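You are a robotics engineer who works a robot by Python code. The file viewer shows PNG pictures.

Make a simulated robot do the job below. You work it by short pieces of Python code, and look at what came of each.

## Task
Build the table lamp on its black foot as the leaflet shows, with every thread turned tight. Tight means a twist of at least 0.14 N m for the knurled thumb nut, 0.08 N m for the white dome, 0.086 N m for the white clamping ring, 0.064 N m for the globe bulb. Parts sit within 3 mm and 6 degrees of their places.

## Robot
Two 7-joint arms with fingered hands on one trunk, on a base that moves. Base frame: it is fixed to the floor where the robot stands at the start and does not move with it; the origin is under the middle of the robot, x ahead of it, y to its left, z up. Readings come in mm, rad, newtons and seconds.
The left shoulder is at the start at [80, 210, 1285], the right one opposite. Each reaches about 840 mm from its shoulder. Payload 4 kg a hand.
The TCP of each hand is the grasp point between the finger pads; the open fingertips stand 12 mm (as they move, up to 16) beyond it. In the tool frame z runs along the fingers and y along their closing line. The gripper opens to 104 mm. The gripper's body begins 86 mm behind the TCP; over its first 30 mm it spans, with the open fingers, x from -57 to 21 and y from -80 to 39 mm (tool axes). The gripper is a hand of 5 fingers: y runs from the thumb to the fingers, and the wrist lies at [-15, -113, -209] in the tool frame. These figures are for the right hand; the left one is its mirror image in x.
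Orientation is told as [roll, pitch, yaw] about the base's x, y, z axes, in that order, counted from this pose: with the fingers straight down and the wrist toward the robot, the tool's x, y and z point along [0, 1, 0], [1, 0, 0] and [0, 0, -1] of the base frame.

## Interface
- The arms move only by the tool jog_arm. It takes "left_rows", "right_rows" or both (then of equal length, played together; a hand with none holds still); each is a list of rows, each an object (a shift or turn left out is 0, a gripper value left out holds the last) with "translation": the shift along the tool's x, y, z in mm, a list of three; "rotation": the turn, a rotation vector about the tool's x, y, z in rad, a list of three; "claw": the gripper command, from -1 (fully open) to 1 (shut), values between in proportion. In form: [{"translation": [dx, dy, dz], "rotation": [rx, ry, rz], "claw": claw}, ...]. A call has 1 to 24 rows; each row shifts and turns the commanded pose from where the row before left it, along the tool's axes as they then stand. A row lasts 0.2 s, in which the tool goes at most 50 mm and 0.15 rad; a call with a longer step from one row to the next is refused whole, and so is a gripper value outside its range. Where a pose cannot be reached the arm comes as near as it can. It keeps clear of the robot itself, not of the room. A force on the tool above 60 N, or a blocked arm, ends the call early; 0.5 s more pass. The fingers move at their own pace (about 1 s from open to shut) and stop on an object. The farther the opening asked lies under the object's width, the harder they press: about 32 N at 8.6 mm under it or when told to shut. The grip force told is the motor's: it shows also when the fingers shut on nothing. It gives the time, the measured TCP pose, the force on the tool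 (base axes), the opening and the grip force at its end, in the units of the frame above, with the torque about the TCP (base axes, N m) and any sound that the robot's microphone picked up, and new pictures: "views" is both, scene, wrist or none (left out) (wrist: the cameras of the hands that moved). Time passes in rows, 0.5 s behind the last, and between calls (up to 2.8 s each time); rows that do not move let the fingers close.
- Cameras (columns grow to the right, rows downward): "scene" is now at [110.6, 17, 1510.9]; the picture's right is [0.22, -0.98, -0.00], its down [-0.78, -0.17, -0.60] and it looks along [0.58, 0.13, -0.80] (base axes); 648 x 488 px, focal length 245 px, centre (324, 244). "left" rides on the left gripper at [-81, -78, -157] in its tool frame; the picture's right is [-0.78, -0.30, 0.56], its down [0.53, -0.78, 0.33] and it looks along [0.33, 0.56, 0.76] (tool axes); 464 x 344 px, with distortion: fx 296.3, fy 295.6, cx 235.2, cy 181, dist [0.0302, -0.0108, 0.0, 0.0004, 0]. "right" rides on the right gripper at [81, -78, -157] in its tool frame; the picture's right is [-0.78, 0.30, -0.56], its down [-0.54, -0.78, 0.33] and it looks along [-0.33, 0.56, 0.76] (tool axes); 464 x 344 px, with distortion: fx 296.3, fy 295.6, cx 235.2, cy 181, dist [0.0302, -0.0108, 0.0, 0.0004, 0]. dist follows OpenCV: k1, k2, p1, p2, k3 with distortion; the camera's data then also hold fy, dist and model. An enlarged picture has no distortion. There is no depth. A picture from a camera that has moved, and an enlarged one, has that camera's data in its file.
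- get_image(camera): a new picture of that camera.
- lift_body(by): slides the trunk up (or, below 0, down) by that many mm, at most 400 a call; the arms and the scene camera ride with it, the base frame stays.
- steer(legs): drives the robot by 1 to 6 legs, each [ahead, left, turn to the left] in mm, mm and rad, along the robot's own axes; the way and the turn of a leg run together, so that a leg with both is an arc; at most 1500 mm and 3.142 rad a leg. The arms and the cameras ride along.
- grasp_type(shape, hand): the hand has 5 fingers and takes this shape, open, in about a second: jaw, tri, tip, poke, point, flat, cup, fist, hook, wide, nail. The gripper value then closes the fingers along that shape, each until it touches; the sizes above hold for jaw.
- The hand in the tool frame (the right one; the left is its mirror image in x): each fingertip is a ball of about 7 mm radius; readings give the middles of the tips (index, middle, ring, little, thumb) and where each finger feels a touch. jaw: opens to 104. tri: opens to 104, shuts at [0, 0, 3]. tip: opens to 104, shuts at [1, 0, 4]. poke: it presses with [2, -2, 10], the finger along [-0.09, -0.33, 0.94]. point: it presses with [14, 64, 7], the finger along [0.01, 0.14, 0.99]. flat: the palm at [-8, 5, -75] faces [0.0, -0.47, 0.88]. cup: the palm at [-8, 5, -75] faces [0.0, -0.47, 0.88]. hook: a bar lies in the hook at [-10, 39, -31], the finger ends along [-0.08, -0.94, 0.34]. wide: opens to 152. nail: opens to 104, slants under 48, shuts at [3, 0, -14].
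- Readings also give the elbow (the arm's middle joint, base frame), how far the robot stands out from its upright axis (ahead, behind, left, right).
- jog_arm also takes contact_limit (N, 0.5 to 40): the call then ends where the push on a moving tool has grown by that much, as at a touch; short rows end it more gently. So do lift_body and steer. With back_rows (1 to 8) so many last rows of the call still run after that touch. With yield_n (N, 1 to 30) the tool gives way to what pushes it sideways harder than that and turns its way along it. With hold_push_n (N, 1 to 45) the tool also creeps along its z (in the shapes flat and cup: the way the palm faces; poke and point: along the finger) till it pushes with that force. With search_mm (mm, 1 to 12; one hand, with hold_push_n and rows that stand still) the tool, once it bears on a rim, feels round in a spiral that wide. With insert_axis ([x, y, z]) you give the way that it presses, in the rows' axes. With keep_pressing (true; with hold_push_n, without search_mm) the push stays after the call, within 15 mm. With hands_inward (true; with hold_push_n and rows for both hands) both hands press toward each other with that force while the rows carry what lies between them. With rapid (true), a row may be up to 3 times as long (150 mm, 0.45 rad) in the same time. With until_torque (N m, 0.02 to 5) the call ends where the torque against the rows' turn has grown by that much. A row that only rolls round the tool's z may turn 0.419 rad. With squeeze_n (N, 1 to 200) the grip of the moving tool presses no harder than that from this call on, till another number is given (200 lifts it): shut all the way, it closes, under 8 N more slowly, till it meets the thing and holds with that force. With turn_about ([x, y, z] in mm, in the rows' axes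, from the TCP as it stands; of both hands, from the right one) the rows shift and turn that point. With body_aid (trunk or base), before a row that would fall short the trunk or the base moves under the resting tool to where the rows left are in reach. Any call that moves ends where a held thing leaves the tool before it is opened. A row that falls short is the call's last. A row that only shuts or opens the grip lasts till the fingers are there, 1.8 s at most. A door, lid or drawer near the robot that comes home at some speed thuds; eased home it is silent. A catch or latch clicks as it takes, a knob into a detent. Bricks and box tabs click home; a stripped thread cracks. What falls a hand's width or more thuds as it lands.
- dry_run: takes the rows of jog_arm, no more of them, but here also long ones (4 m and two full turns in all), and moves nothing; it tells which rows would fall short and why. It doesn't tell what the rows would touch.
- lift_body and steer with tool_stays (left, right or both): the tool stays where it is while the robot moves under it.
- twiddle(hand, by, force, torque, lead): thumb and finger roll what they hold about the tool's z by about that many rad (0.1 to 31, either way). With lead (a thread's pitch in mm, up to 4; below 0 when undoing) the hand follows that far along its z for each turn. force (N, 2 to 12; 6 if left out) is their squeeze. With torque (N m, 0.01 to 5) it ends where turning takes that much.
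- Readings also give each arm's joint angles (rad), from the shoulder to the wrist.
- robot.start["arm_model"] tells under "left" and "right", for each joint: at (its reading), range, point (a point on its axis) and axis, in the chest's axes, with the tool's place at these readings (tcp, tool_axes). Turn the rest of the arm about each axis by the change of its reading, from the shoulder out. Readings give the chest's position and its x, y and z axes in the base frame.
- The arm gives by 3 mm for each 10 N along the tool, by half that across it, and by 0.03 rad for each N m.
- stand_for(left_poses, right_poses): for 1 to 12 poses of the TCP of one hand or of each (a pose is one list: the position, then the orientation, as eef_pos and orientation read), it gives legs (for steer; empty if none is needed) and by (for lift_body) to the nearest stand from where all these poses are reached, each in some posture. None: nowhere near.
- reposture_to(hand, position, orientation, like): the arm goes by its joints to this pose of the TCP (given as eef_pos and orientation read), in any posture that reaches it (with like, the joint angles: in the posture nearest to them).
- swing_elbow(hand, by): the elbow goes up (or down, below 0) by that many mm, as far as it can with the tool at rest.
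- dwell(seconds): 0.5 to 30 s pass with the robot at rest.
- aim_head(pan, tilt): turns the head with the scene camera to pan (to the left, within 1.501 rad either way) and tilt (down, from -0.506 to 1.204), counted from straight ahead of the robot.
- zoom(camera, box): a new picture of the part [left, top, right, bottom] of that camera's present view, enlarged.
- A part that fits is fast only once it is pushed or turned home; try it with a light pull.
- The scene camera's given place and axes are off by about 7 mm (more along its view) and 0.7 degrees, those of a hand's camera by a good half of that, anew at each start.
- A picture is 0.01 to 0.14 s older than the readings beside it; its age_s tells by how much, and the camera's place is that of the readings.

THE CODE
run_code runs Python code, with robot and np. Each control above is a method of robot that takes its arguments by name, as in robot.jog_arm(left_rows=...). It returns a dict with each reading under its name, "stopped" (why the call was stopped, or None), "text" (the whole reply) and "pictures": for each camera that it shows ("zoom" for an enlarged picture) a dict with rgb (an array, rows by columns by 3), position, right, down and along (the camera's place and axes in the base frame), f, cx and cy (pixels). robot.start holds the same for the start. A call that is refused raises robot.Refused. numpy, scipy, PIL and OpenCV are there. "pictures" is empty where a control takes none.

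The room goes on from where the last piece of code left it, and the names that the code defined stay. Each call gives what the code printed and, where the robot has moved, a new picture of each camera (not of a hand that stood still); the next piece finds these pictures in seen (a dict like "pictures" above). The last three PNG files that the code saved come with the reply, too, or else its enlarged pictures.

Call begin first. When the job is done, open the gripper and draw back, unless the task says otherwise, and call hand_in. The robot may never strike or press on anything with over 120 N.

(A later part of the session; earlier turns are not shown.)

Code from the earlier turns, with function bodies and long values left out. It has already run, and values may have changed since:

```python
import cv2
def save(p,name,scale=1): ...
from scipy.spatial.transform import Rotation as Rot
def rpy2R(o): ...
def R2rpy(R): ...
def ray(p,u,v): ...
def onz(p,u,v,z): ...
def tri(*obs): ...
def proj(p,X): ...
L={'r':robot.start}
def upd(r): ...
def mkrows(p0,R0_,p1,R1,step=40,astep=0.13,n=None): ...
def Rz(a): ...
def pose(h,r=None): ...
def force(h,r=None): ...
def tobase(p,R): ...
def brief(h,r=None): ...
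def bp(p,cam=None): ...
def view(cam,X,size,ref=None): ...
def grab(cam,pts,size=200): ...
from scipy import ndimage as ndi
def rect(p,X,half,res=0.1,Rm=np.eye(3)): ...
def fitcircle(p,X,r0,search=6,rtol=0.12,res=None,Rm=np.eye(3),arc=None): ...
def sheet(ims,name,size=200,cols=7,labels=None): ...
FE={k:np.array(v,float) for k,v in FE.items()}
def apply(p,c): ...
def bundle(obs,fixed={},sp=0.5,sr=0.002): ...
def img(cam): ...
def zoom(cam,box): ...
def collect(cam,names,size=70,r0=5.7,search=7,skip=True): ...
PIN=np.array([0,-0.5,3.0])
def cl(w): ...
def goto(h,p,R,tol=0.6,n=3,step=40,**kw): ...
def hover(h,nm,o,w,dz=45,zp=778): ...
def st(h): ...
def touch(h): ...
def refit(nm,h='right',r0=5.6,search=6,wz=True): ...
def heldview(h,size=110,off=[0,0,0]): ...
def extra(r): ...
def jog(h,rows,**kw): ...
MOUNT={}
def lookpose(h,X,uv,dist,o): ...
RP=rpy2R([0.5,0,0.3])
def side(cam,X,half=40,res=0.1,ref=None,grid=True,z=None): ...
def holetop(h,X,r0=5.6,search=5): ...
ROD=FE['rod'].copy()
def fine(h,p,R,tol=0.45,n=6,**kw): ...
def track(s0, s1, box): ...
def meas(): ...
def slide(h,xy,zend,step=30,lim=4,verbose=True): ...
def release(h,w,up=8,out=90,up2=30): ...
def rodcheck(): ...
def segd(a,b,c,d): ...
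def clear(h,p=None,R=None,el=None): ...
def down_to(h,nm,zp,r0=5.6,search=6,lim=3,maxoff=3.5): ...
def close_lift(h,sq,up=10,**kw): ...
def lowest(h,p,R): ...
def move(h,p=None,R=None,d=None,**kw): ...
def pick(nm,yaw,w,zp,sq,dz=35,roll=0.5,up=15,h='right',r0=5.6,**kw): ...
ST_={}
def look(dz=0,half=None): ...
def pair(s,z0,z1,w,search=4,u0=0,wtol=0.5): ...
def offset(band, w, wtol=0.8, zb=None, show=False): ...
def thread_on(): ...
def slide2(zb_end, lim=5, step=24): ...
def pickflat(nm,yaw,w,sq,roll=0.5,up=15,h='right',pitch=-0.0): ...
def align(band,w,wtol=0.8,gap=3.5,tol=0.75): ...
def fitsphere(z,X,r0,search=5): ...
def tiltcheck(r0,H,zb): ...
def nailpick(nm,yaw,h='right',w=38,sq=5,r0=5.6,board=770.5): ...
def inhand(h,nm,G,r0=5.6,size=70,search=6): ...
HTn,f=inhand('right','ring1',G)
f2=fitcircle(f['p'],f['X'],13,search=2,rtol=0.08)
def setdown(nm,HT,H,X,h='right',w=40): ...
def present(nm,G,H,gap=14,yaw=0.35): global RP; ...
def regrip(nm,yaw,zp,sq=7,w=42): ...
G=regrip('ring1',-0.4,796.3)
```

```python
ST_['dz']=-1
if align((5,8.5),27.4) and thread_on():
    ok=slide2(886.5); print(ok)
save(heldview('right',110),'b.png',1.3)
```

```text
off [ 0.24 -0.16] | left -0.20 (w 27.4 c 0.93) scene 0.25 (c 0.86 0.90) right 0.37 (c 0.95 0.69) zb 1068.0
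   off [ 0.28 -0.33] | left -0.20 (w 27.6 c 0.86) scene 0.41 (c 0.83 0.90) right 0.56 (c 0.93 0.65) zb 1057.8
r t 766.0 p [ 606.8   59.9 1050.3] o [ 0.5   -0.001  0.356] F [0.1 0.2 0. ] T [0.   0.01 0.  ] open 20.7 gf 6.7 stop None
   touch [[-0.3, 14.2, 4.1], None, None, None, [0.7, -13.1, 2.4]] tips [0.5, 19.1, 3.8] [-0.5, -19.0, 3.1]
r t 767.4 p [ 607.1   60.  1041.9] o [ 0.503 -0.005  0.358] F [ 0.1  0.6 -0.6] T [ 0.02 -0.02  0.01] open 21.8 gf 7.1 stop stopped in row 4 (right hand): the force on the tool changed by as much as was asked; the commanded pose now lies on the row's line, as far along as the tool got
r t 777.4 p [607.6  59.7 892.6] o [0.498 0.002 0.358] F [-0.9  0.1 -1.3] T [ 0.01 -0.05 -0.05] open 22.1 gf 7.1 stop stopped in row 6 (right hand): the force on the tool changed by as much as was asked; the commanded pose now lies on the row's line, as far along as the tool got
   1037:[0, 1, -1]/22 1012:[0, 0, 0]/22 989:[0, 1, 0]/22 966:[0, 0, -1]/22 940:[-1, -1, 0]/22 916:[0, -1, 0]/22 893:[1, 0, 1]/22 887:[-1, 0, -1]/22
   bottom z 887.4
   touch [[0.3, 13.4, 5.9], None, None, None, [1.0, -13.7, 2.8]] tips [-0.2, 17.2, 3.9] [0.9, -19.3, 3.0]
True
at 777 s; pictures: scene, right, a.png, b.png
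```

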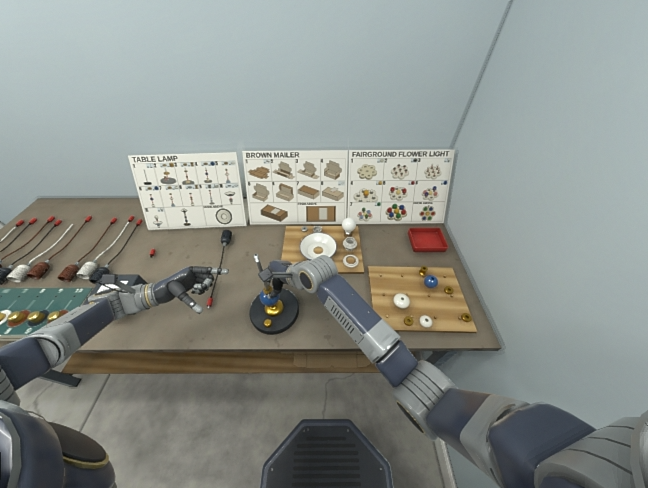

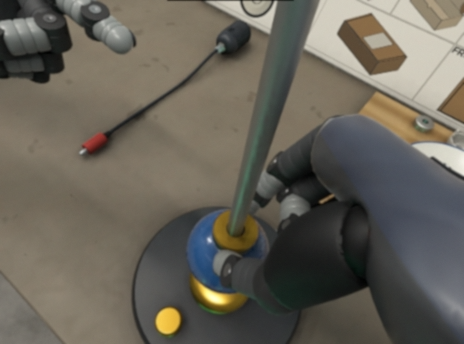

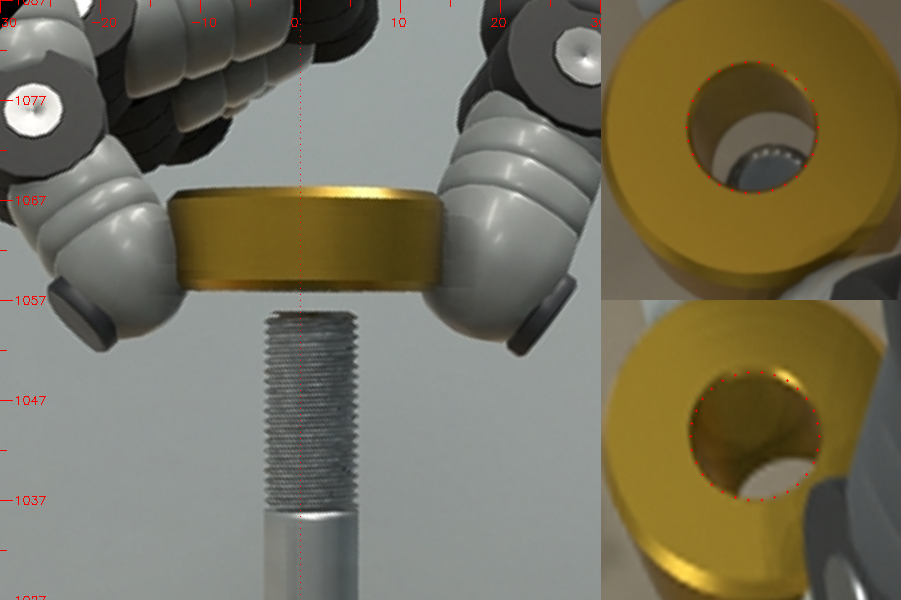

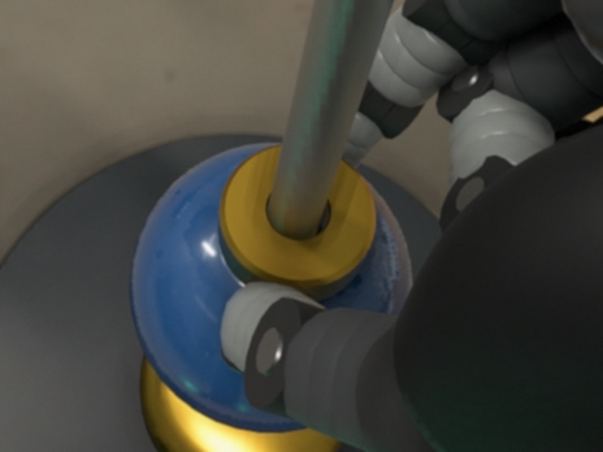

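```python
release('right',44)
G=pick('bun',-0.1,66,784.0,8,dz=40)
save(heldview('right',100),'b.png',1.3)
if G is not None and L['r']['right_opening']>40:
    ST_['stack']=896
    s=present('bun',G,26)
```

```text
r t 784.2 p [641.9 -29.8 929.2] o [0.501 0.003 0.356] F [-0.1 -0.6 -0.4] T [ 0.04 -0.03  0.01] open 45.4 gf 0.0 stop None
   seen bun [1.7 0.3 0. ] r 5.60 sc 0.97
r t 792.6 p [ 624.7 -358.   787.2] o [ 0.502  0.001 -0.101] F [-0.6  0.1  0.4] T [0.01 0.02 0.03] open 68.3 gf 0.1 stop None
   touch None tips [-0.3, 41.0, 4.6] [0.5, -42.9, 3.5]
   pinch [ 624.4 -356.5  784.6]
r t 794.3 p [ 624.8 -357.9  787.2] o [ 0.502  0.001 -0.101] F [ 0.  -1.4 -1.2] T [-0.02  0.01 -0.01] open 45.8 gf 8.0 stop None
   touch [[0.8, 24.9, 3.1], None, None, None, [0.4, -26.1, 2.2]] tips [-0.1, 29.0, 3.9] [0.9, -31.2, 2.5]
r t 796.5 p [ 625.5 -357.1  803.5] o [ 0.5  0.  -0.1] F [-1.  -0.7 -0.6] T [0.03 0.01 0.02] open 45.1 gf 8.2 stop None
   touch [[1.0, 25.1, 2.6], None, None, None, [1.3, -27.0, 3.3]] tips [-0.1, 29.0, 3.9] [0.9, -31.2, 2.5]
r t 798.0 p [ 625.3 -357.   803.3] o [ 0.502 -0.001 -0.102] F [-0.3 -0.3 -1.3] T [ 0.03 -0.    0.02] open 45.1 gf 8.3 stop None
   in hand [-0.1  1.2  0. ] r 5.66 sc 0.98
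r t 806.6 p [ 611.4   57.9 1082.8] o [ 0.504 -0.003  0.344] F [ 0.1  0.4 -0.8] T [-0.01 -0.    0.  ] open 44.6 gf 8.0 stop None
   touch [[1.2, 25.2, 3.1], None, None, None, [1.2, -26.1, 1.8]] tips [-0.1, 29.0, 3.9] [-0.3, -31.3, 3.2]
   by reading: top-rod [ 1.84 -0.23] bottom z 1068.0
   right: top-rod [ 3.78 -0.82] lateral -2.33 along [-0.42  0.91] r 5.55 sc 1.00
   scene: top-rod [ 2.81 -1.59] lateral -2.58 along [-0.4   0.92] r 5.53 sc 0.99
at 807 s; pictures: scene, right, b.png, a.png
```

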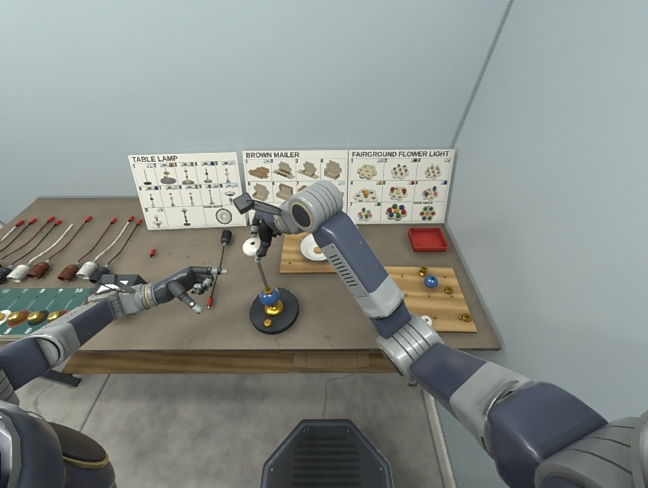

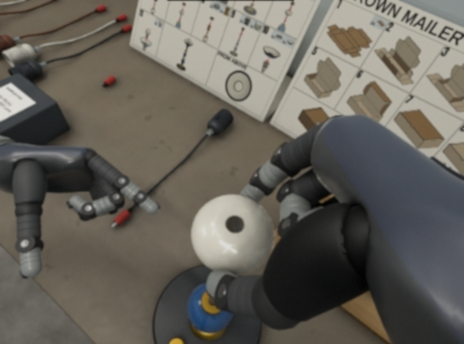

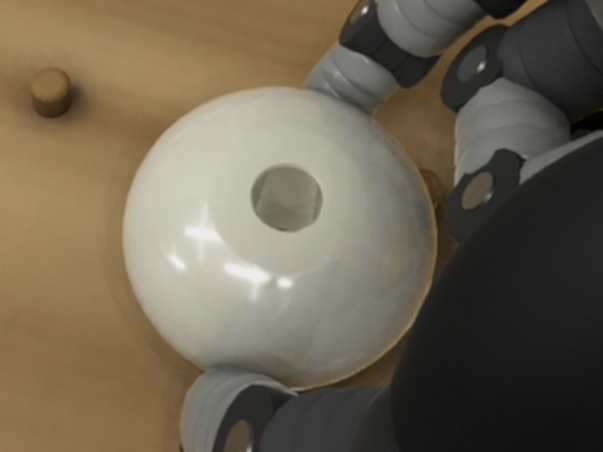

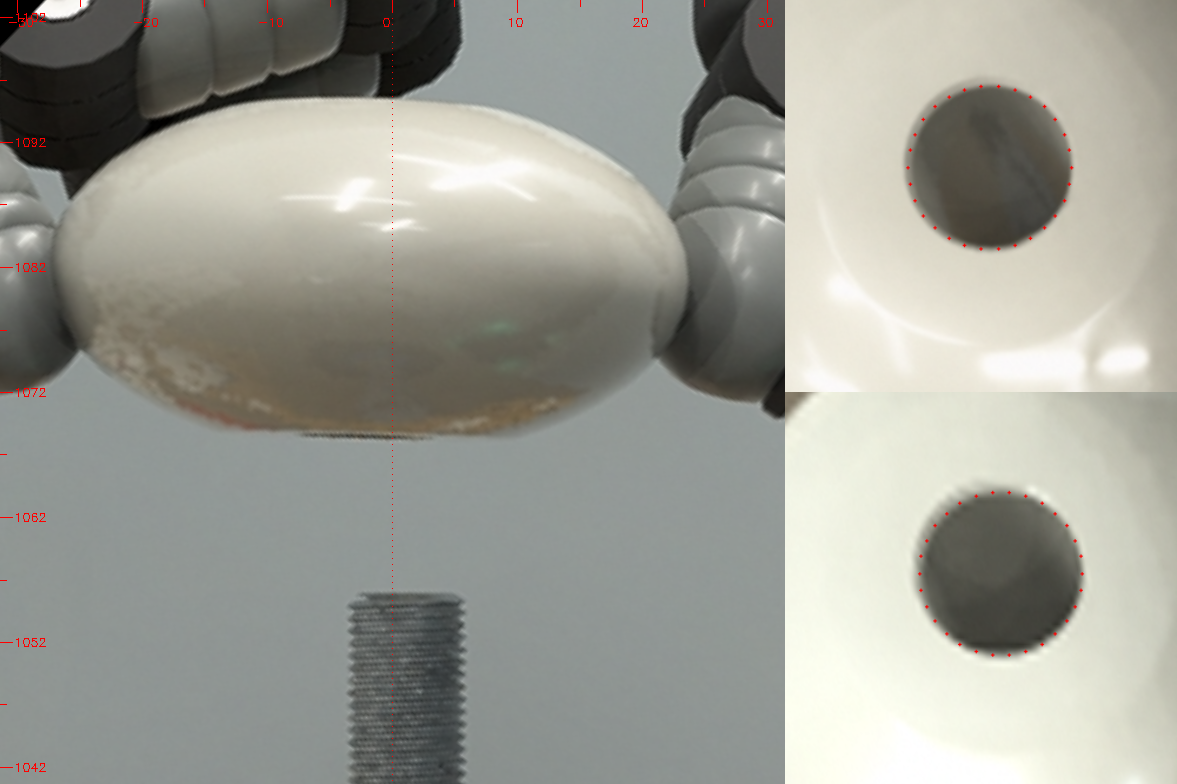

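```python
ST_['dz']=0.3
if align((11.5,14.5),50.3,wtol=1.0) and thread_on():
    ok=slide2(896.5); print(ok)
save(heldview('right',110),'b.png',1.3)
```

```text
off [ 3.04 -1.29] | left -2.66 (w 50.1 c 0.96) scene 2.40 (c 0.99 0.89) right -2.58 (c 1.00 0.88) zb 1068.3
   off [1.82 0.59] | left -1.91 (w 50.6 c 0.96) scene 0.19 (c 0.98 0.92) right -2.94 (c 1.00 0.83) zb 1059.0
   off [ 0.99 -0.08] | left -0.95 (w 50.5 c 0.95) scene 0.47 (c 0.99 0.91) right -2.47 (c 0.99 0.78) zb 1059.2
   off [ 1.   -0.09] | left -0.95 (w 50.5 c 0.96) scene 0.49 (c 0.99 0.91) right -2.43 (c 0.99 0.77) zb 1059.2
   off [ 0.46 -0.82] | left -0.26 (w 50.3 c 0.92) scene 0.94 (c 0.99 0.91) right -2.56 (c 0.99 0.70) zb 1060.6
   off [-0.58 -0.09] | left 0.58 (w 50.6 c 0.94) scene -0.15 (c 0.99 0.91) right -2.57 (c 1.00 0.54) zb 1060.0
r t 811.5 p [ 608.5   58.5 1059.8] o [ 0.504 -0.003  0.344] F [-1.   0.3 -0.9] T [-0.01  0.04  0.01] open 44.6 gf 8.3 stop None
   touch [[1.3, 24.3, 3.5], None, None, None, [0.8, -26.3, 2.1]] tips [-0.1, 29.0, 3.9] [-0.3, -31.3, 3.2]
   1023:[1, 0, 0]/44 1000:[0, 2, 0]/44 974:[0, 0, 0]/43 950:[1, -1, 1]/44 927:[0, 1, -1]/44 903:[0, 0, -1]/43 892:[0, -1, 1]/43
   bottom z 891.9
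   touch [[0.9, 24.1, 1.7], None, None, None, [2.3, -24.9, 0.6]] tips [-0.4, 27.6, 3.9] [-0.6, -29.2, 1.7]
True
at 822 s; pictures: scene, right, a.png, b.png
```

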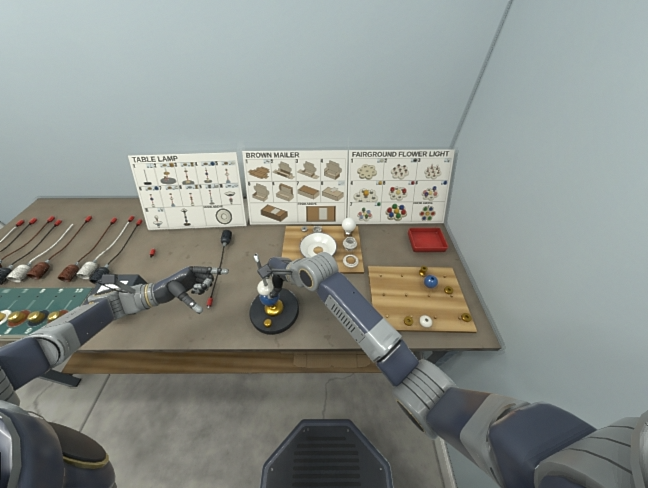

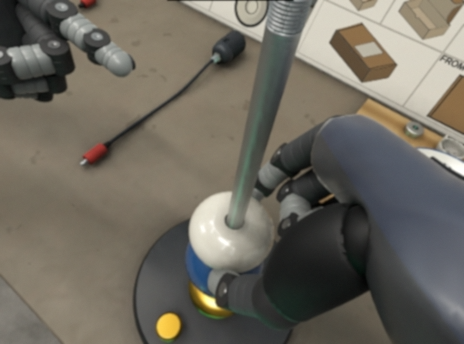

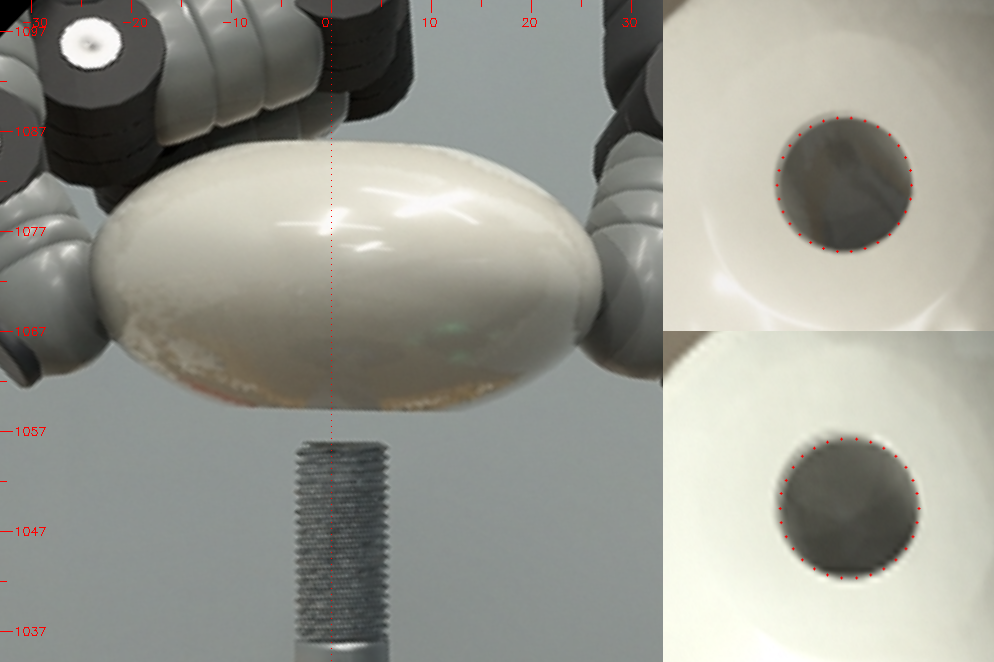

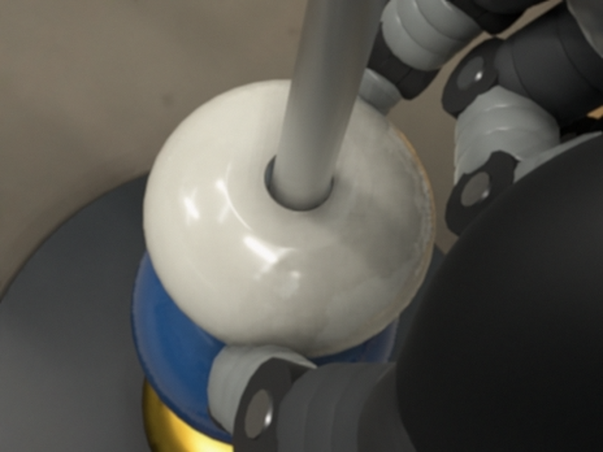

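```python
release('right',66)
s=side('left',[ROD[0],ROD[1],930],70,res=0.2); save(s['im'],'c.png')
def ring_to_pedestal(nm,yaw,ped):
    G=nailpick(nm,yaw)
    if G is None or L['r']['right_opening']<19: print('nail pick failed'); return False
    HTn,f=inhand('right',nm,G); print(HTn)
    if f['score']<0.65: print('doubtful'); save(f['p'],'b.png',1.3); return False
    setdown(nm,HTn,10,FE[ped])
    if pose('right')[0][2]<815: move('right',d=[0,0,15],quiet=True)
    upd(robot.grasp_type(shape='tip',hand='right'))
    return True
if ring_to_pedestal('ring2',0.5,'bun2'):
    move('right',p=[553,-414,845],R=[0.5,0,-0.4],step=15)
    refit('ring2'); print(FE['ring2'])
    save(view('right',FE['ring2'],100),'b.png',1.3)
```

```text
r t 829.4 p [640.5 -31.2 943.4] o [ 0.501 -0.003  0.343] F [0.8 0.1 0.5] T [-0.01  0.02  0.02] open 66.7 gf 0.1 stop None
   seen ring2 [ 1.2 -0.5  0. ] r 5.92 sc 0.78
r t 841.4 p [ 558.6 -366.   765.1] o [-0.001 -0.004  0.501] F [ 0.7 -0.2  1.4] T [ 0.03 -0.03  0.01] open 40.3 gf 0.0 stop stopped in row 6 (right hand): the force on the tool changed by as much as was asked; the commanded pose now lies on the row's line, as far along as the tool got
   touch [[5.1, 22.8, -7.1], None, None, None, None] tips [1.5, 26.9, -13.6] [2.3, -27.6, -15.3]
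r t 843.3 p [ 558.2 -366.9  764.9] o [ 0.001 -0.004  0.501] F [-0.  -0.3  3.3] T [ 0.04 -0.03 -0.03] open 23.2 gf 4.8 stop None
   touch [[4.3, 14.5, -12.2], None, None, None, [2.7, -15.0, -13.7]] tips [3.1, 17.5, -14.2] [3.5, -20.0, -15.2]
r t 845.3 p [ 558.  -364.4  777.9] o [-0.001 -0.002  0.501] F [-0.8  0.8  0.2] T [-0.   -0.01  0.02] open 23.5 gf 2.4 stop None
   touch [[3.6, 13.1, -13.9], None, None, None, [3.3, -13.6, -14.4]] tips [2.3, 17.6, -12.8] [2.2, -20.0, -15.3]
r t 846.8 p [ 557.9 -364.4  778. ] o [-0.001 -0.002  0.503] F [-0.2 -0.4  0.7] T [-0.04 -0.01  0.02] open 23.5 gf 3.0 stop None
   in hand [-0.7 -2.5  0. ] r 5.82 sc 0.81
[  4.993  -1.533 -16.231]
r t 850.2 p [ 556.2 -417.9  790.4] o [ 0.    -0.002  0.503] F [ 1.3 -0.  -0.2] T [-0.01  0.02 -0.03] open 23.5 gf 3.2 stop None
   touch [[2.1, 12.7, -14.4], None, None, None, [3.6, -14.1, -15.2]] tips [2.3, 17.6, -12.8] [2.2, -20.0, -15.3]
r t 852.1 p [ 557.1 -418.9  784.9] o [-0.001 -0.002  0.503] F [-0.5  0.   1.3] T [ 0.02  0.02 -0.04] open 23.6 gf 3.5 stop stopped in row 7 (right hand): the force on the tool changed by as much as was asked; the commanded pose now lies on the row's line, as far along as the tool got
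   touch [[3.3, 12.1, -13.9], None, None, None, [3.2, -13.8, -15.5]] tips [2.3, 17.6, -12.8] [2.2, -20.0, -15.3]
   z vs plan 1.3
r t 858.6 p [ 553.7 -414.1  845.4] o [ 0.503 -0.004 -0.404] F [ 0.5 -1.   0.2] T [ 0.02  0.01 -0.01] open 92.3 gf 0.1 stop None
   ring2 right [ 2.4 -1.3  0. ] r 5.51 sc 0.9
   ring2 scene [ 2.8 -1.4  0. ] r 5.74 sc 0.72
[ 555.206 -415.553  799.819]
at 862 s; pictures: scene, right, c.png, b.png
```

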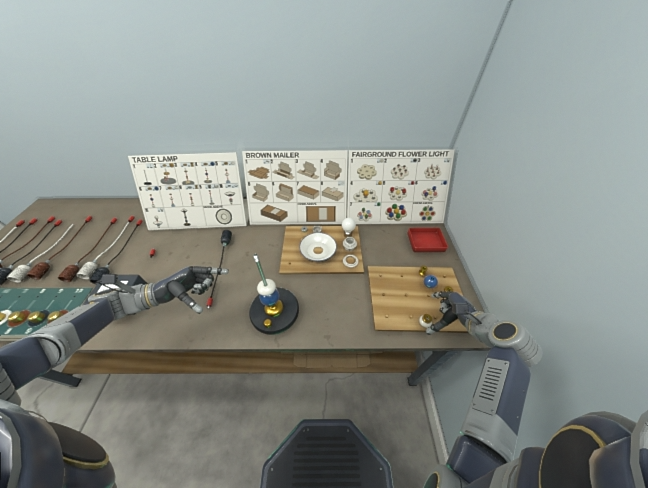

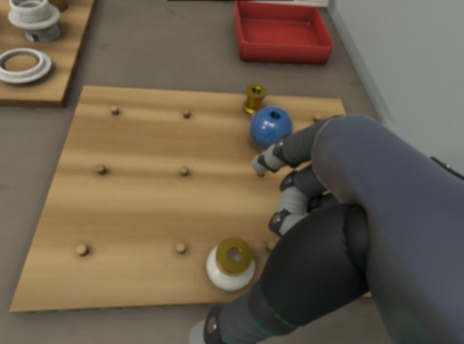

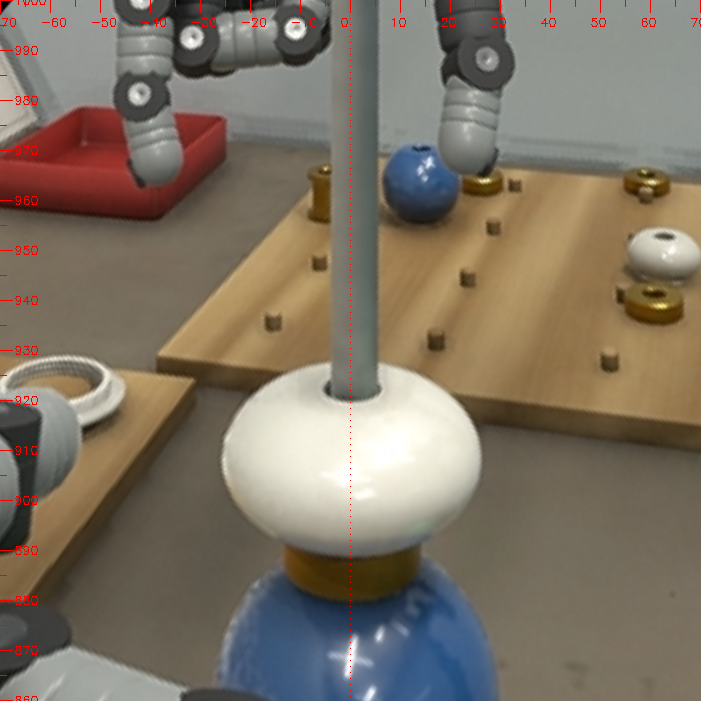

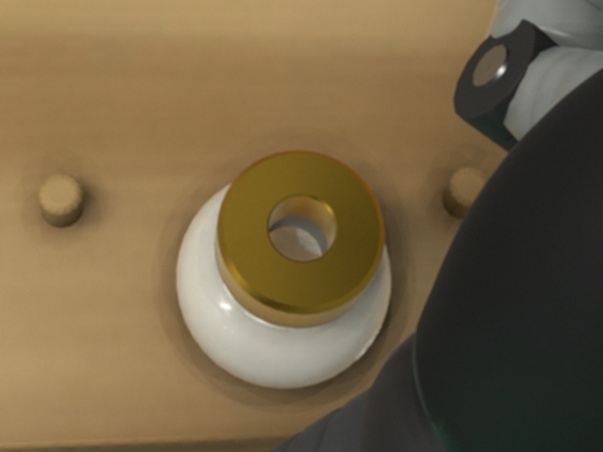

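```python
G=regrip('ring2',-0.4,797.6)
if G is not None and L['r']['right_opening']>20:
    ST_['stack']=922
    s=present('ring2',G,10)
    d,ok,zb=offset((4,7.5),27.4)
```

```text
seen ring2 [0.2 2.  0. ] r 5.60 sc 0.89
r t 869.3 p [ 555.5 -413.8  802. ] o [ 0.501 -0.003 -0.404] F [-0.2 -0.  -0.1] T [-0.    0.01 -0.02] open 42.7 gf 0.1 stop None
   touch None tips [-0.1, 28.8, 4.5] [0.2, -29.2, 3.2]
   pinch [ 555.6 -412.3  799.4]
r t 870.6 p [ 555.5 -414.   802. ] o [ 0.501 -0.003 -0.404] F [-0.9 -0.3 -0.5] T [-0.03 -0.03  0.02] open 23.6 gf 7.3 stop None
   touch [[0.3, 13.3, 4.1], None, None, None, [-0.7, -14.2, 2.3]] tips [0.6, 17.7, 2.9] [0.8, -19.7, 3.7]
r t 872.5 p [ 556.1 -413.2  813.6] o [ 0.501 -0.003 -0.404] F [ 0.1 -0.6 -0.5] T [-0.02  0.01 -0.01] open 22.3 gf 7.0 stop None
   touch [[0.0, 12.9, 4.3], None, None, None, [-0.9, -14.0, 3.1]] tips [0.6, 17.7, 2.9] [0.0, -19.5, 3.1]
r t 874.0 p [ 555.9 -413.   814. ] o [ 0.501 -0.003 -0.404] F [ 0.1 -0.3  0. ] T [0.02 0.   0.  ] open 22.3 gf 7.0 stop None
   in hand [-0.8 -0.1  0. ] r 5.56 sc 0.92
r t 883.7 p [ 605.6   61.3 1078.8] o [0.499 0.002 0.348] F [ 0.8 -1.  -0.3] T [-0.01 -0.    0.01] open 22.9 gf 7.2 stop None
   touch [[0.3, 12.9, 3.7], None, None, None, [0.0, -14.1, 2.0]] tips [0.8, 17.7, 4.2] [0.0, -19.5, 3.1]
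   by reading: top-rod [-1.35 -1.69] bottom z 1067.9
   right: top-rod [ 0.01 -2.42] lateral -2.28 along [-0.35  0.94] r 5.86 sc 0.93
   scene: top-rod [-0.14 -2.64] lateral -2.36 along [-0.4   0.92] r 5.84 sc 0.53
   off [-1.67 -2.49] | left 2.20 (w 26.6 c 0.82) scene 2.16 (c 0.52 0.89) right 1.72 (c 0.92 0.59) zb 1067.9
at 884 s; pictures: scene, right, a.png
```

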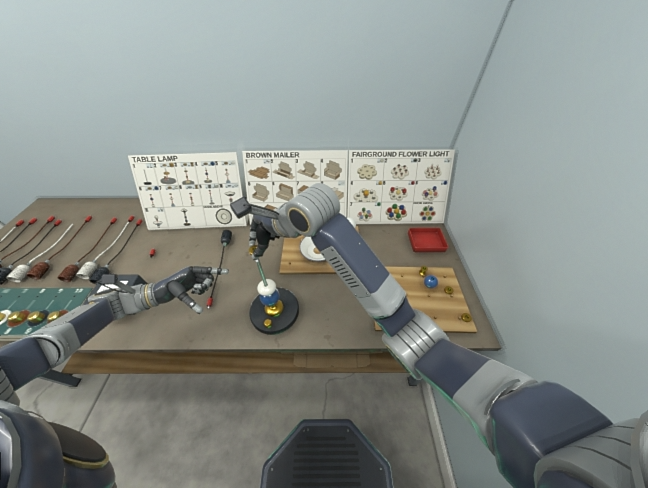

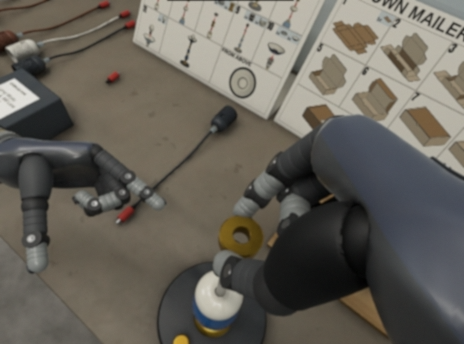

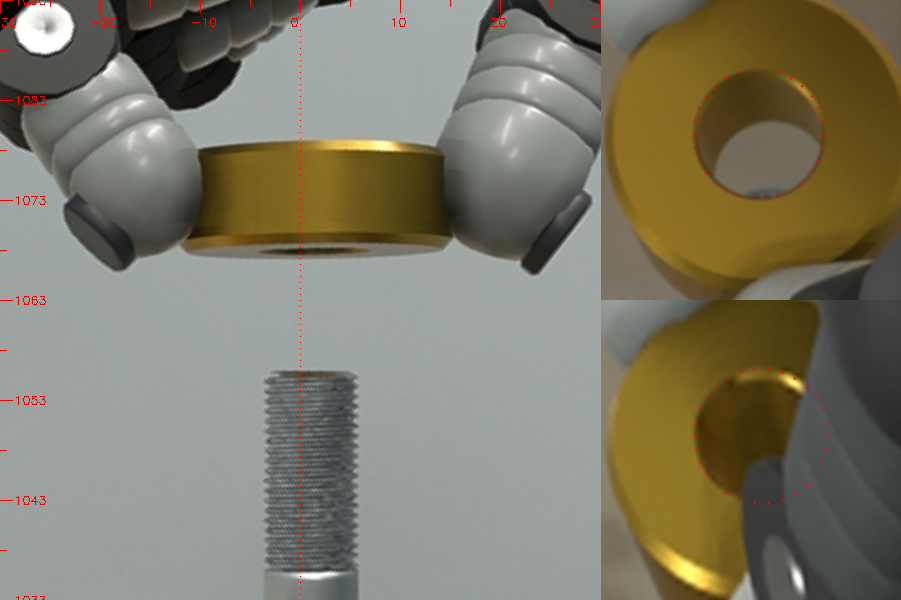

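```python
def maskcenter(s,w,zexp,kind='brass'):
    hsv=cv2.cvtColor(s['raw'],cv2.COLOR_RGB2HSV); n,res=s['n'],s['res']
    m=(hsv[...,1]>80)&(hsv[...,0]>8)&(hsv[...,0]<32)&(hsv[...,2]>35)
    m[int(n-(zexp-5-s['X'][2])/res):]=False; m[:max(0,int(n-(zexp+8-s['X'][2])/res))]=False
    m=ndi.binary_opening(m,np.ones((2,5)))
    rows=np.where(m.sum(1)*res>0.75*w)[0]; rb=rows.max()
    sub=m[rb-int(1.2/res):rb+int(0.5/res)]; cols=np.where(sub.sum(0)>=2)[0]
    return ((cols.min()+cols.max())/2-n)*res,(cols.max()-cols.min())*res,s['X'][2]-(rb-n)*res
def offset(band,w,wtol=0.8,zb=None,show=False):
    H=ST_['H']; p,R=pose('right'); Xt=p+R@ST_['HT']
    Xt[2]=(Xt[2]+ST_.get('dz',0)) if zb is None else zb+H
    half=max(30,(Xt[2]-ROD[2])/2+14,w/2+8)
    s=side('left',[ROD[0],ROD[1],round((Xt[2]+ROD[2])/2-4)],half,res=0.1)
    ur,_,c1=pair(s,*ST_.get('rodband',(1042,1052)),9.0)
    if band is None:
        up,ww,zz=maskcenter(s,w,Xt[2]-H); c2=1.0 if abs(ww-w)<1.6 else 0; Xt[2]=zz-0.9+H
    else: up,ww,c2=pair(s,Xt[2]-H+band[0],Xt[2]-H+band[1],w,search=5,u0=ur,wtol=wtol)
    zs_=max(ST_.get('stack',800)+14,985)
    z=view('scene',[ROD[0],ROD[1],1050],230); s2=side('scene',[ROD[0],ROD[1],1010],35,res=0.15,z=z); us,_,c3=pair(s2,zs_,max(1015,zs_+10),9.4)
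    if c3<0.5 or zs_>1020: us=0.05
    z=view('scene',Xt,100); f=fitcircle(z,Xt,5.5,search=5); ls=(f['X']-ROD)@s2['e']-us
    z=view('right',Xt,70); fr=fitcircle(z,Xt,5.7,search=5)
    zlo=max(ST_.get('stack',800)+18,900)
    s3=side('right',[ROD[0],ROD[1],zlo+25],35,res=0.15); ur3,_,c4=pair(s3,zlo,zlo+35,9.3,search=6); lr=(fr['X']-ROD)@s3['e']-ur3
    A=[s['e']]; b=[up-ur]
    if f['score']>0.45: A.append(s2['e']); b.append(ls)
    if f['score']<0.7 and fr['score']>0.6 and c4>0.45 and abs(lr-ls)<1.5: A.append(s3['e']); b.append(lr)
    d=np.linalg.lstsq(np.array(A)[:,:2],np.array(b),rcond=None)[0]
    print('   off',d.round(2),'| left %.2f (w %.1f c %.2f) scene %.2f (c %.2f %.2f) right %.2f (c %.2f %.2f) zb %.1f'%(up-ur,ww,c2,ls,f['score'],c3,lr,fr['score'],c4,Xt[2]-H))
    h_=s['im'].shape[0]//2
    save(np.hstack([s['im'][:2*h_],np.vstack([cv2.resize(i,(h_,h_)) for i in (fr['vis'],f['vis'])])]),'a.png')
    return d,(len(A)>=2 and c2>0.5),Xt[2]-H
if align(None,26.8) and thread_on():
    ok=slide2(922.5); print(ok)
save(heldview('right',110),'b.png',1.3)
```

```text
off [-0.09 -1.9 ] | left 0.55 (w 26.7 c 1.00) scene 2.17 (c 0.52 0.89) right 1.28 (c 0.92 0.48) zb 1067.9
   off [-1.34 -0.4 ] | left 1.40 (w 26.8 c 1.00) scene -0.17 (c 0.53 0.88) right 1.90 (c 0.93 0.49) zb 1059.0
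   off [ 0.53 -0.25] | left -0.49 (w 26.7 c 1.00) scene 0.08 (c 0.52 0.88) right 0.77 (c 0.93 0.52) zb 1058.2
r t 887.5 p [ 606.5   63.  1055.6] o [0.501 0.002 0.348] F [-0.2  0.1 -1. ] T [ 0.   -0.01 -0.03] open 23.0 gf 7.0 stop None
   touch [[0.9, 12.8, 3.7], None, None, None, [0.2, -13.7, 2.0]] tips [1.6, 17.2, 4.4] [0.1, -20.3, 2.9]
r t 895.6 p [607.5  64.8 935. ] o [0.499 0.002 0.348] F [-1.5 -0.5 -1.8] T [-0.    0.02 -0.03] open 22.3 gf 7.3 stop stopped in row 4 (right hand): the force on the tool changed by as much as was asked; the commanded pose now lies on the row's line, as far along as the tool got
   1021:[-1, 1, 0]/23 999:[0, 1, 0]/23 973:[-1, 2, 1]/22 947:[0, -1, 1]/22 930:[-2, -2, 2]/23 924:[-2, 0, -2]/22
   bottom z 924.1
   touch [[-0.4, 11.4, 2.6], None, None, None, [-1.0, -14.4, 2.9]] tips [-0.3, 16.6, 4.1] [-0.5, -20.6, 3.6]
True
at 896 s; pictures: scene, right, a.png, b.png
```

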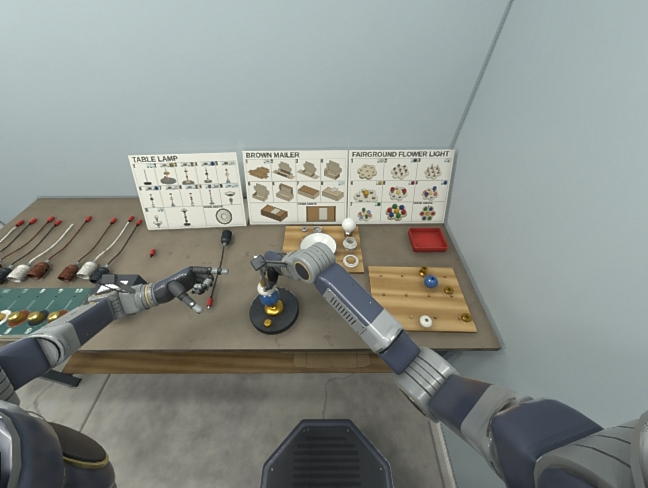

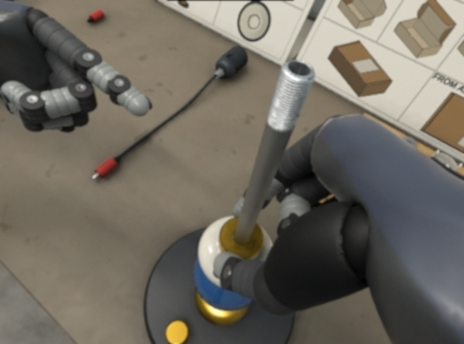

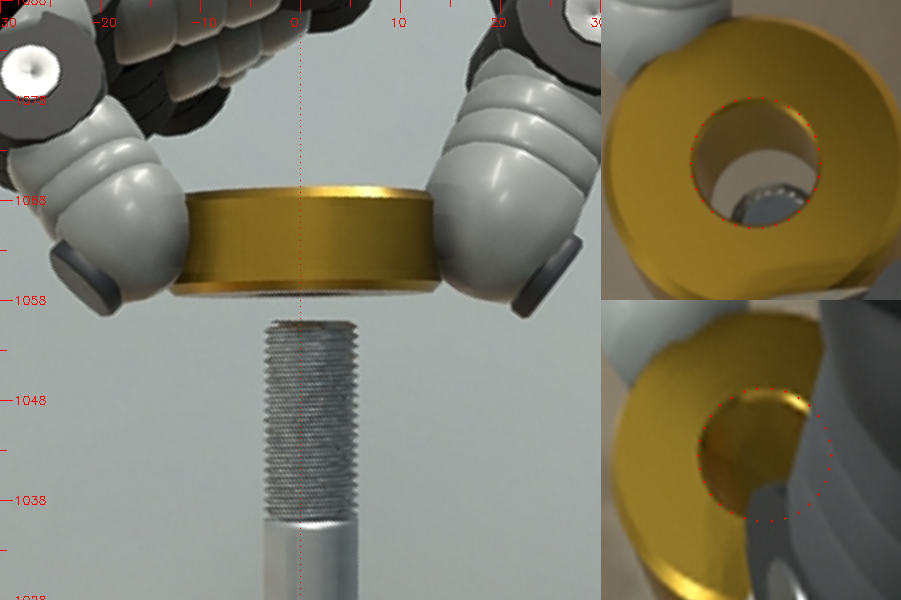

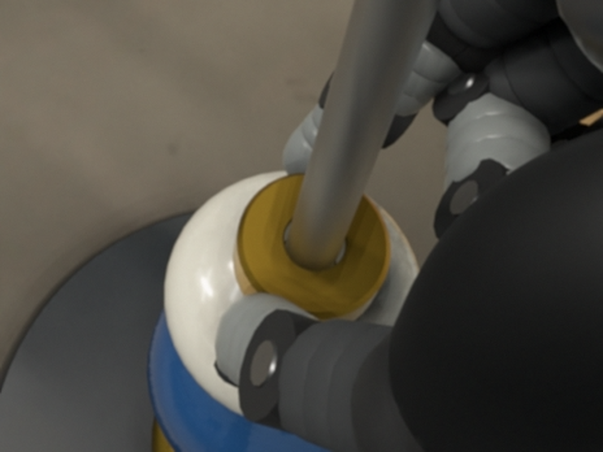

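```python
release('right',44)
rodcheck()
G=pick('egg',-0.5,58,791.8,8,dz=42)
save(heldview('right',100),'b.png',1.3)
if G is not None and L['r']['right_opening']>33:
    ST_['stack']=932
    s=present('egg',G,40)
```

```text
r t 902.5 p [638.9 -25.1 974.8] o [ 0.5   -0.001  0.345] F [-0.5  0.4 -0.4] T [ 0.02 -0.01 -0.01] open 45.5 gf 0.0 stop None
rod top (scene) [-0.22 -0.17  0.  ] 0.95
   seen egg [0.  0.4 0. ] r 5.58 sc 0.97
r t 912.2 p [ 690.  -469.7  794. ] o [ 0.505 -0.001 -0.505] F [-0.  -0.3 -0.1] T [ 0.   -0.01 -0.01] open 62.2 gf 0.0 stop None
   touch None tips [0.0, 37.3, 3.2] [-0.3, -37.9, 4.2]
   pinch [ 690.3 -468.2  791.4]
r t 913.9 p [ 689.8 -469.4  793.8] o [ 0.504 -0.001 -0.505] F [0.3 1.  0.4] T [ 0.01 -0.   -0.03] open 38.7 gf 8.0 stop None
   touch [[0.7, 21.1, 3.1], None, None, None, [-1.0, -25.8, 3.3]] tips [0.4, 24.5, 3.7] [0.0, -31.0, 2.8]
r t 915.8 p [ 691.1 -470.7  808.1] o [ 0.504 -0.001 -0.505] F [-0.2 -0.7 -0.9] T [-0.02 -0.02 -0.03] open 38.6 gf 8.4 stop None
   touch [[0.3, 21.1, 2.4], None, None, None, [-1.6, -25.5, 3.6]] tips [0.4, 24.5, 3.7] [0.0, -31.0, 2.8]
r t 917.3 p [ 691.  -470.6  808. ] o [ 0.504 -0.001 -0.505] F [ 0.3  0.2 -1.1] T [ 0.02 -0.01 -0.01] open 38.6 gf 8.1 stop None
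   in hand [-2.   2.8  0. ] r 5.58 sc 0.98
r t 927.3 p [ 609.2   61.2 1091.4] o [ 0.5   -0.001  0.349] F [-1.   0.2 -0.6] T [-0.03 -0.01  0.  ] open 39.5 gf 7.4 stop None
   touch [[-0.7, 20.4, 2.9], None, None, None, [0.0, -25.6, 2.8]] tips [0.7, 24.1, 4.5] [1.7, -31.3, 2.8]
   by reading: top-rod [-1.05 -0.18] bottom z 1068.7
   right: top-rod [-1.88 -1.39] lateral -0.57 along [-0.38  0.93] r 5.57 sc 0.98
   scene: top-rod [-1.16 -1.98] lateral -1.35 along [-0.4   0.92] r 5.56 sc 0.97
at 927 s; pictures: scene, right, b.png, a.png
```

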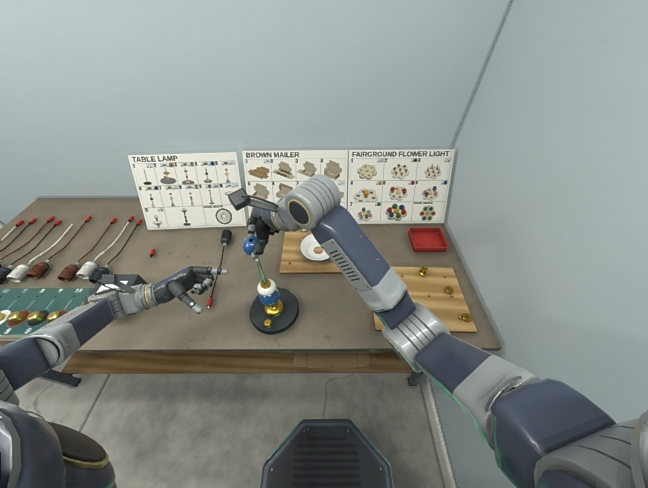

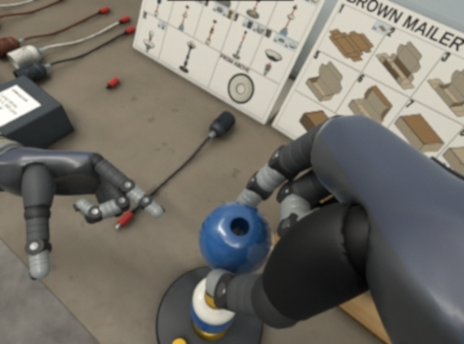

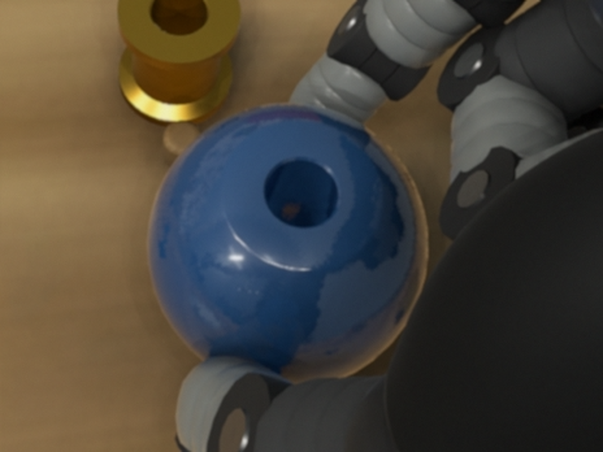

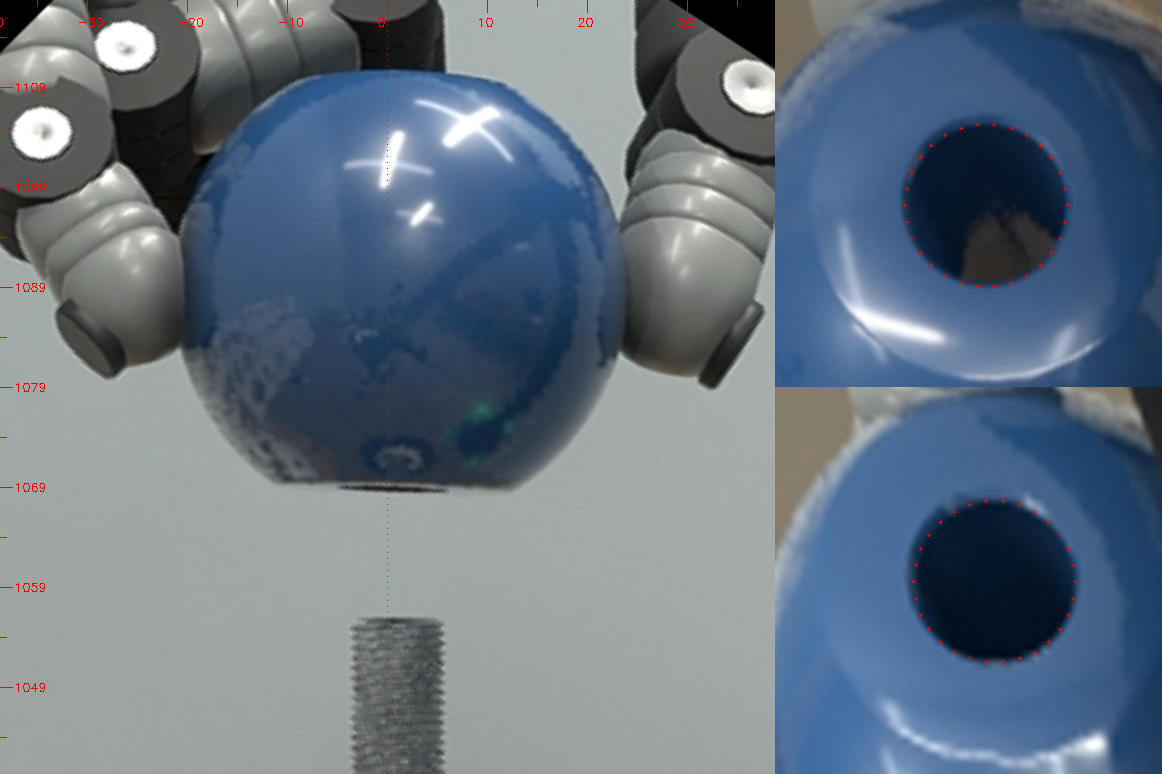

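```python
def level(a):
    p,R=pose('right'); c=p+R@ST_['HT']-[0,0,ST_['H']]
    Q=Rot.from_rotvec(a*np.array([-0.227,0.974,0])).as_matrix()
    move('right',p=c+Q@(p-c),R=Q@R,quiet=True)
level(0.04)
if align((18,22),44.3,wtol=1.0) and thread_on():
    ok=slide2(932.3); print(ok)
save(heldview('right',110),'b.png',1.3)
```

```text
off [ 0.09 -1.22] | left 0.19 (w 44.2 c 0.83) scene 1.15 (c 0.96 0.87) right 2.80 (c 0.99 0.54) zb 1069.2
   off [0.84 0.59] | left -0.95 (w 44.5 c 0.85) scene -0.20 (c 0.97 0.87) right 2.57 (c 0.98 0.48) zb 1058.6
   off [0.82 0.64] | left -0.95 (w 44.5 c 0.86) scene -0.26 (c 0.97 0.87) right 2.54 (c 0.98 0.49) zb 1058.6
   off [0.15 0.88] | left -0.35 (w 44.6 c 0.86) scene -0.74 (c 0.96 0.88) right 1.00 (c 0.98 0.46) zb 1058.8
   off [-0.02  0.95] | left -0.20 (w 44.6 c 0.91) scene -0.88 (c 0.96 0.88) right 0.98 (c 0.98 0.47) zb 1058.7
   off [0.04 1.1 ] | left -0.29 (w 44.6 c 0.90) scene -0.99 (c 0.97 0.87) right 1.06 (c 0.98 0.46) zb 1058.6
   off [0.29 0.28] | left -0.35 (w 44.5 c 0.84) scene -0.14 (c 0.96 0.89) right 0.47 (c 0.98 0.45) zb 1059.6
r t 933.3 p [ 609.9   60.4 1067.3] o [0.512 0.033 0.35 ] F [-0.2  0.3 -0.8] T [0.   0.01 0.03] open 39.5 gf 7.7 stop None
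   touch [[0.7, 20.2, 2.4], None, None, None, [-0.4, -25.5, 3.3]] tips [0.7, 24.1, 4.5] [1.7, -31.3, 2.8]
r t 941.8 p [610.5  62.7 953.3] o [0.504 0.035 0.349] F [-0.7 -0.1  0.3] T [ 0.02 -0.01  0.  ] open 40.0 gf 7.7 stop stopped in row 6 (right hand): the force on the tool changed by as much as was asked; the commanded pose now lies on the row's line, as far along as the tool got
   1021:[-1, 1, 0]/40 997:[-1, 4, 2]/40 973:[-1, 2, 1]/40 948:[1, 2, 1]/40 940:[-1, 0, -1]/40 931:[-1, 0, 0]/40
   bottom z 930.8
   touch [[0.1, 18.8, 3.0], None, None, None, [-0.8, -27.2, 3.0]] tips [0.7, 24.1, 4.5] [1.2, -32.1, 2.9]
True
at 942 s; pictures: scene, right, a.png, b.png
```

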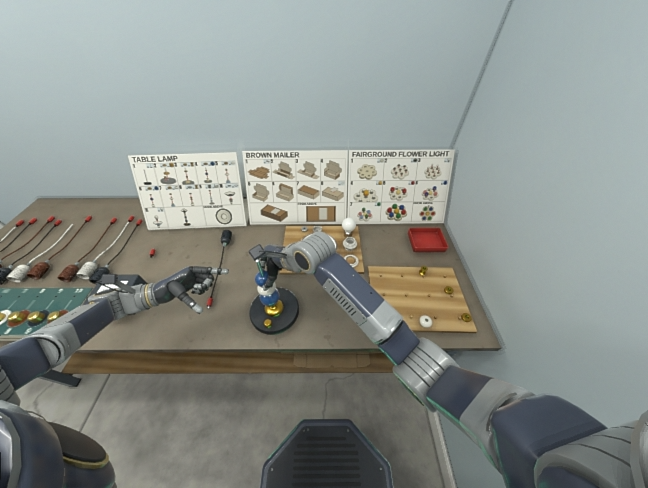

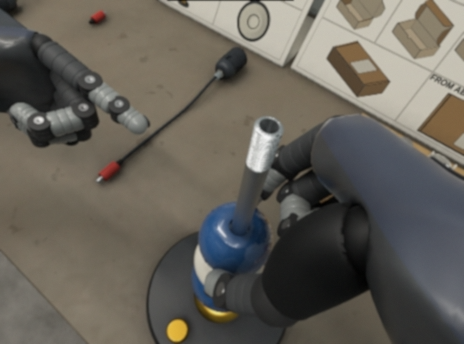

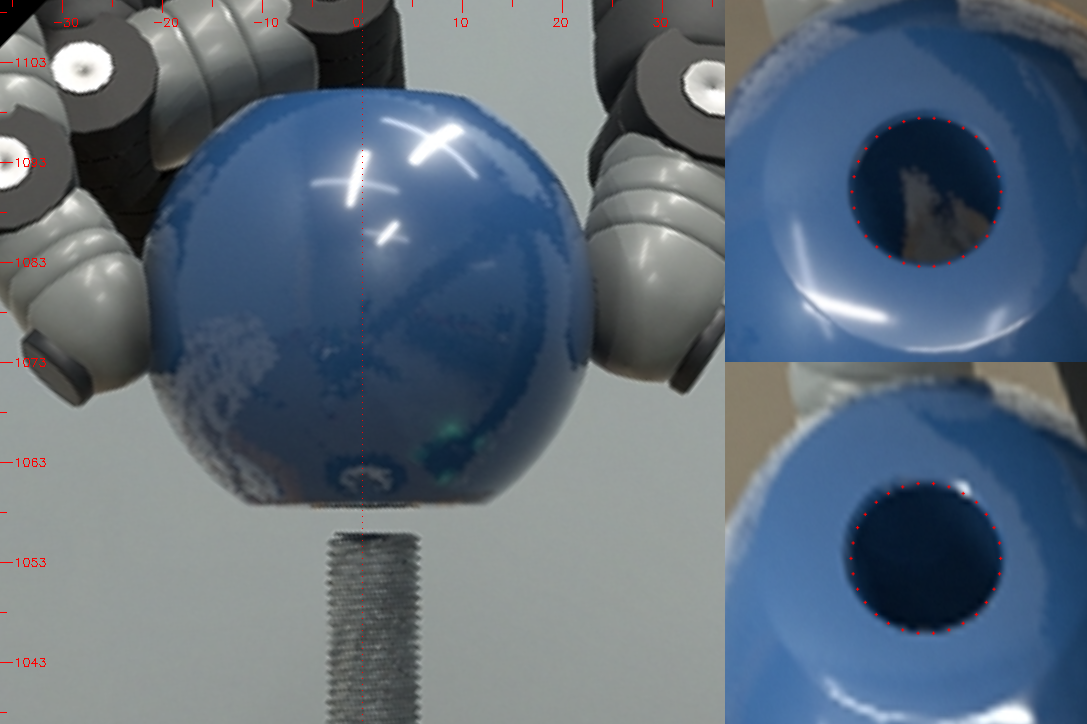

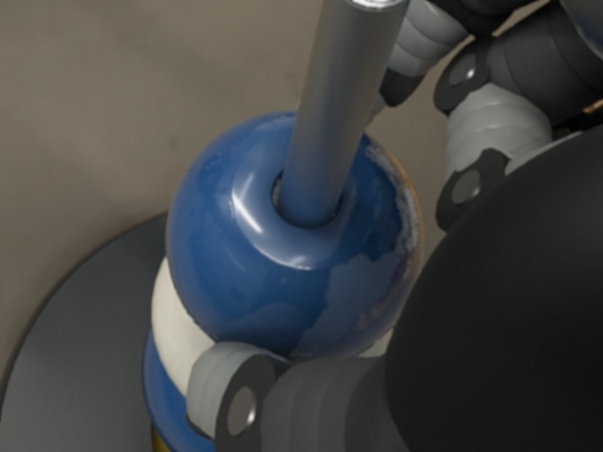

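```python
release('right',60)
move('right',p=[620,-400,940],R=[0,0,-0.9])
zr=view('right',[620,-600,760],330); zs=view('scene',[620,-580,760],420)
for z,nm in ((zr,'b'),(zs,'a')):
    im,n=rect(z,[620,-580,757],170,0.4)
    for g in range(-160,161,20):
        cv2.putText(im,str(-580-g),(int(n+g/0.4)-15,12),0,0.4,(0,255,255),1); cv2.putText(im,str(620-g),(0,int(n+g/0.4)+4),0,0.4,(0,255,255),1)
    save(im,nm+'.png')
```

```text
r t 948.5 p [647.7 -24.4 992.2] o [0.505 0.037 0.349] F [-0.6 -0.1 -0.2] T [ 0.   -0.01  0.04] open 63.0 gf 0.0 stop None
r t 951.5 p [ 620.4 -399.4  940.7] o [-0.001  0.002 -0.893] F [-0.2 -0.2 -0.9] T [ 0.02  0.   -0.01] open 63.0 gf 0.1 stop None
at 952 s; pictures: scene, right, b.png, a.png
```

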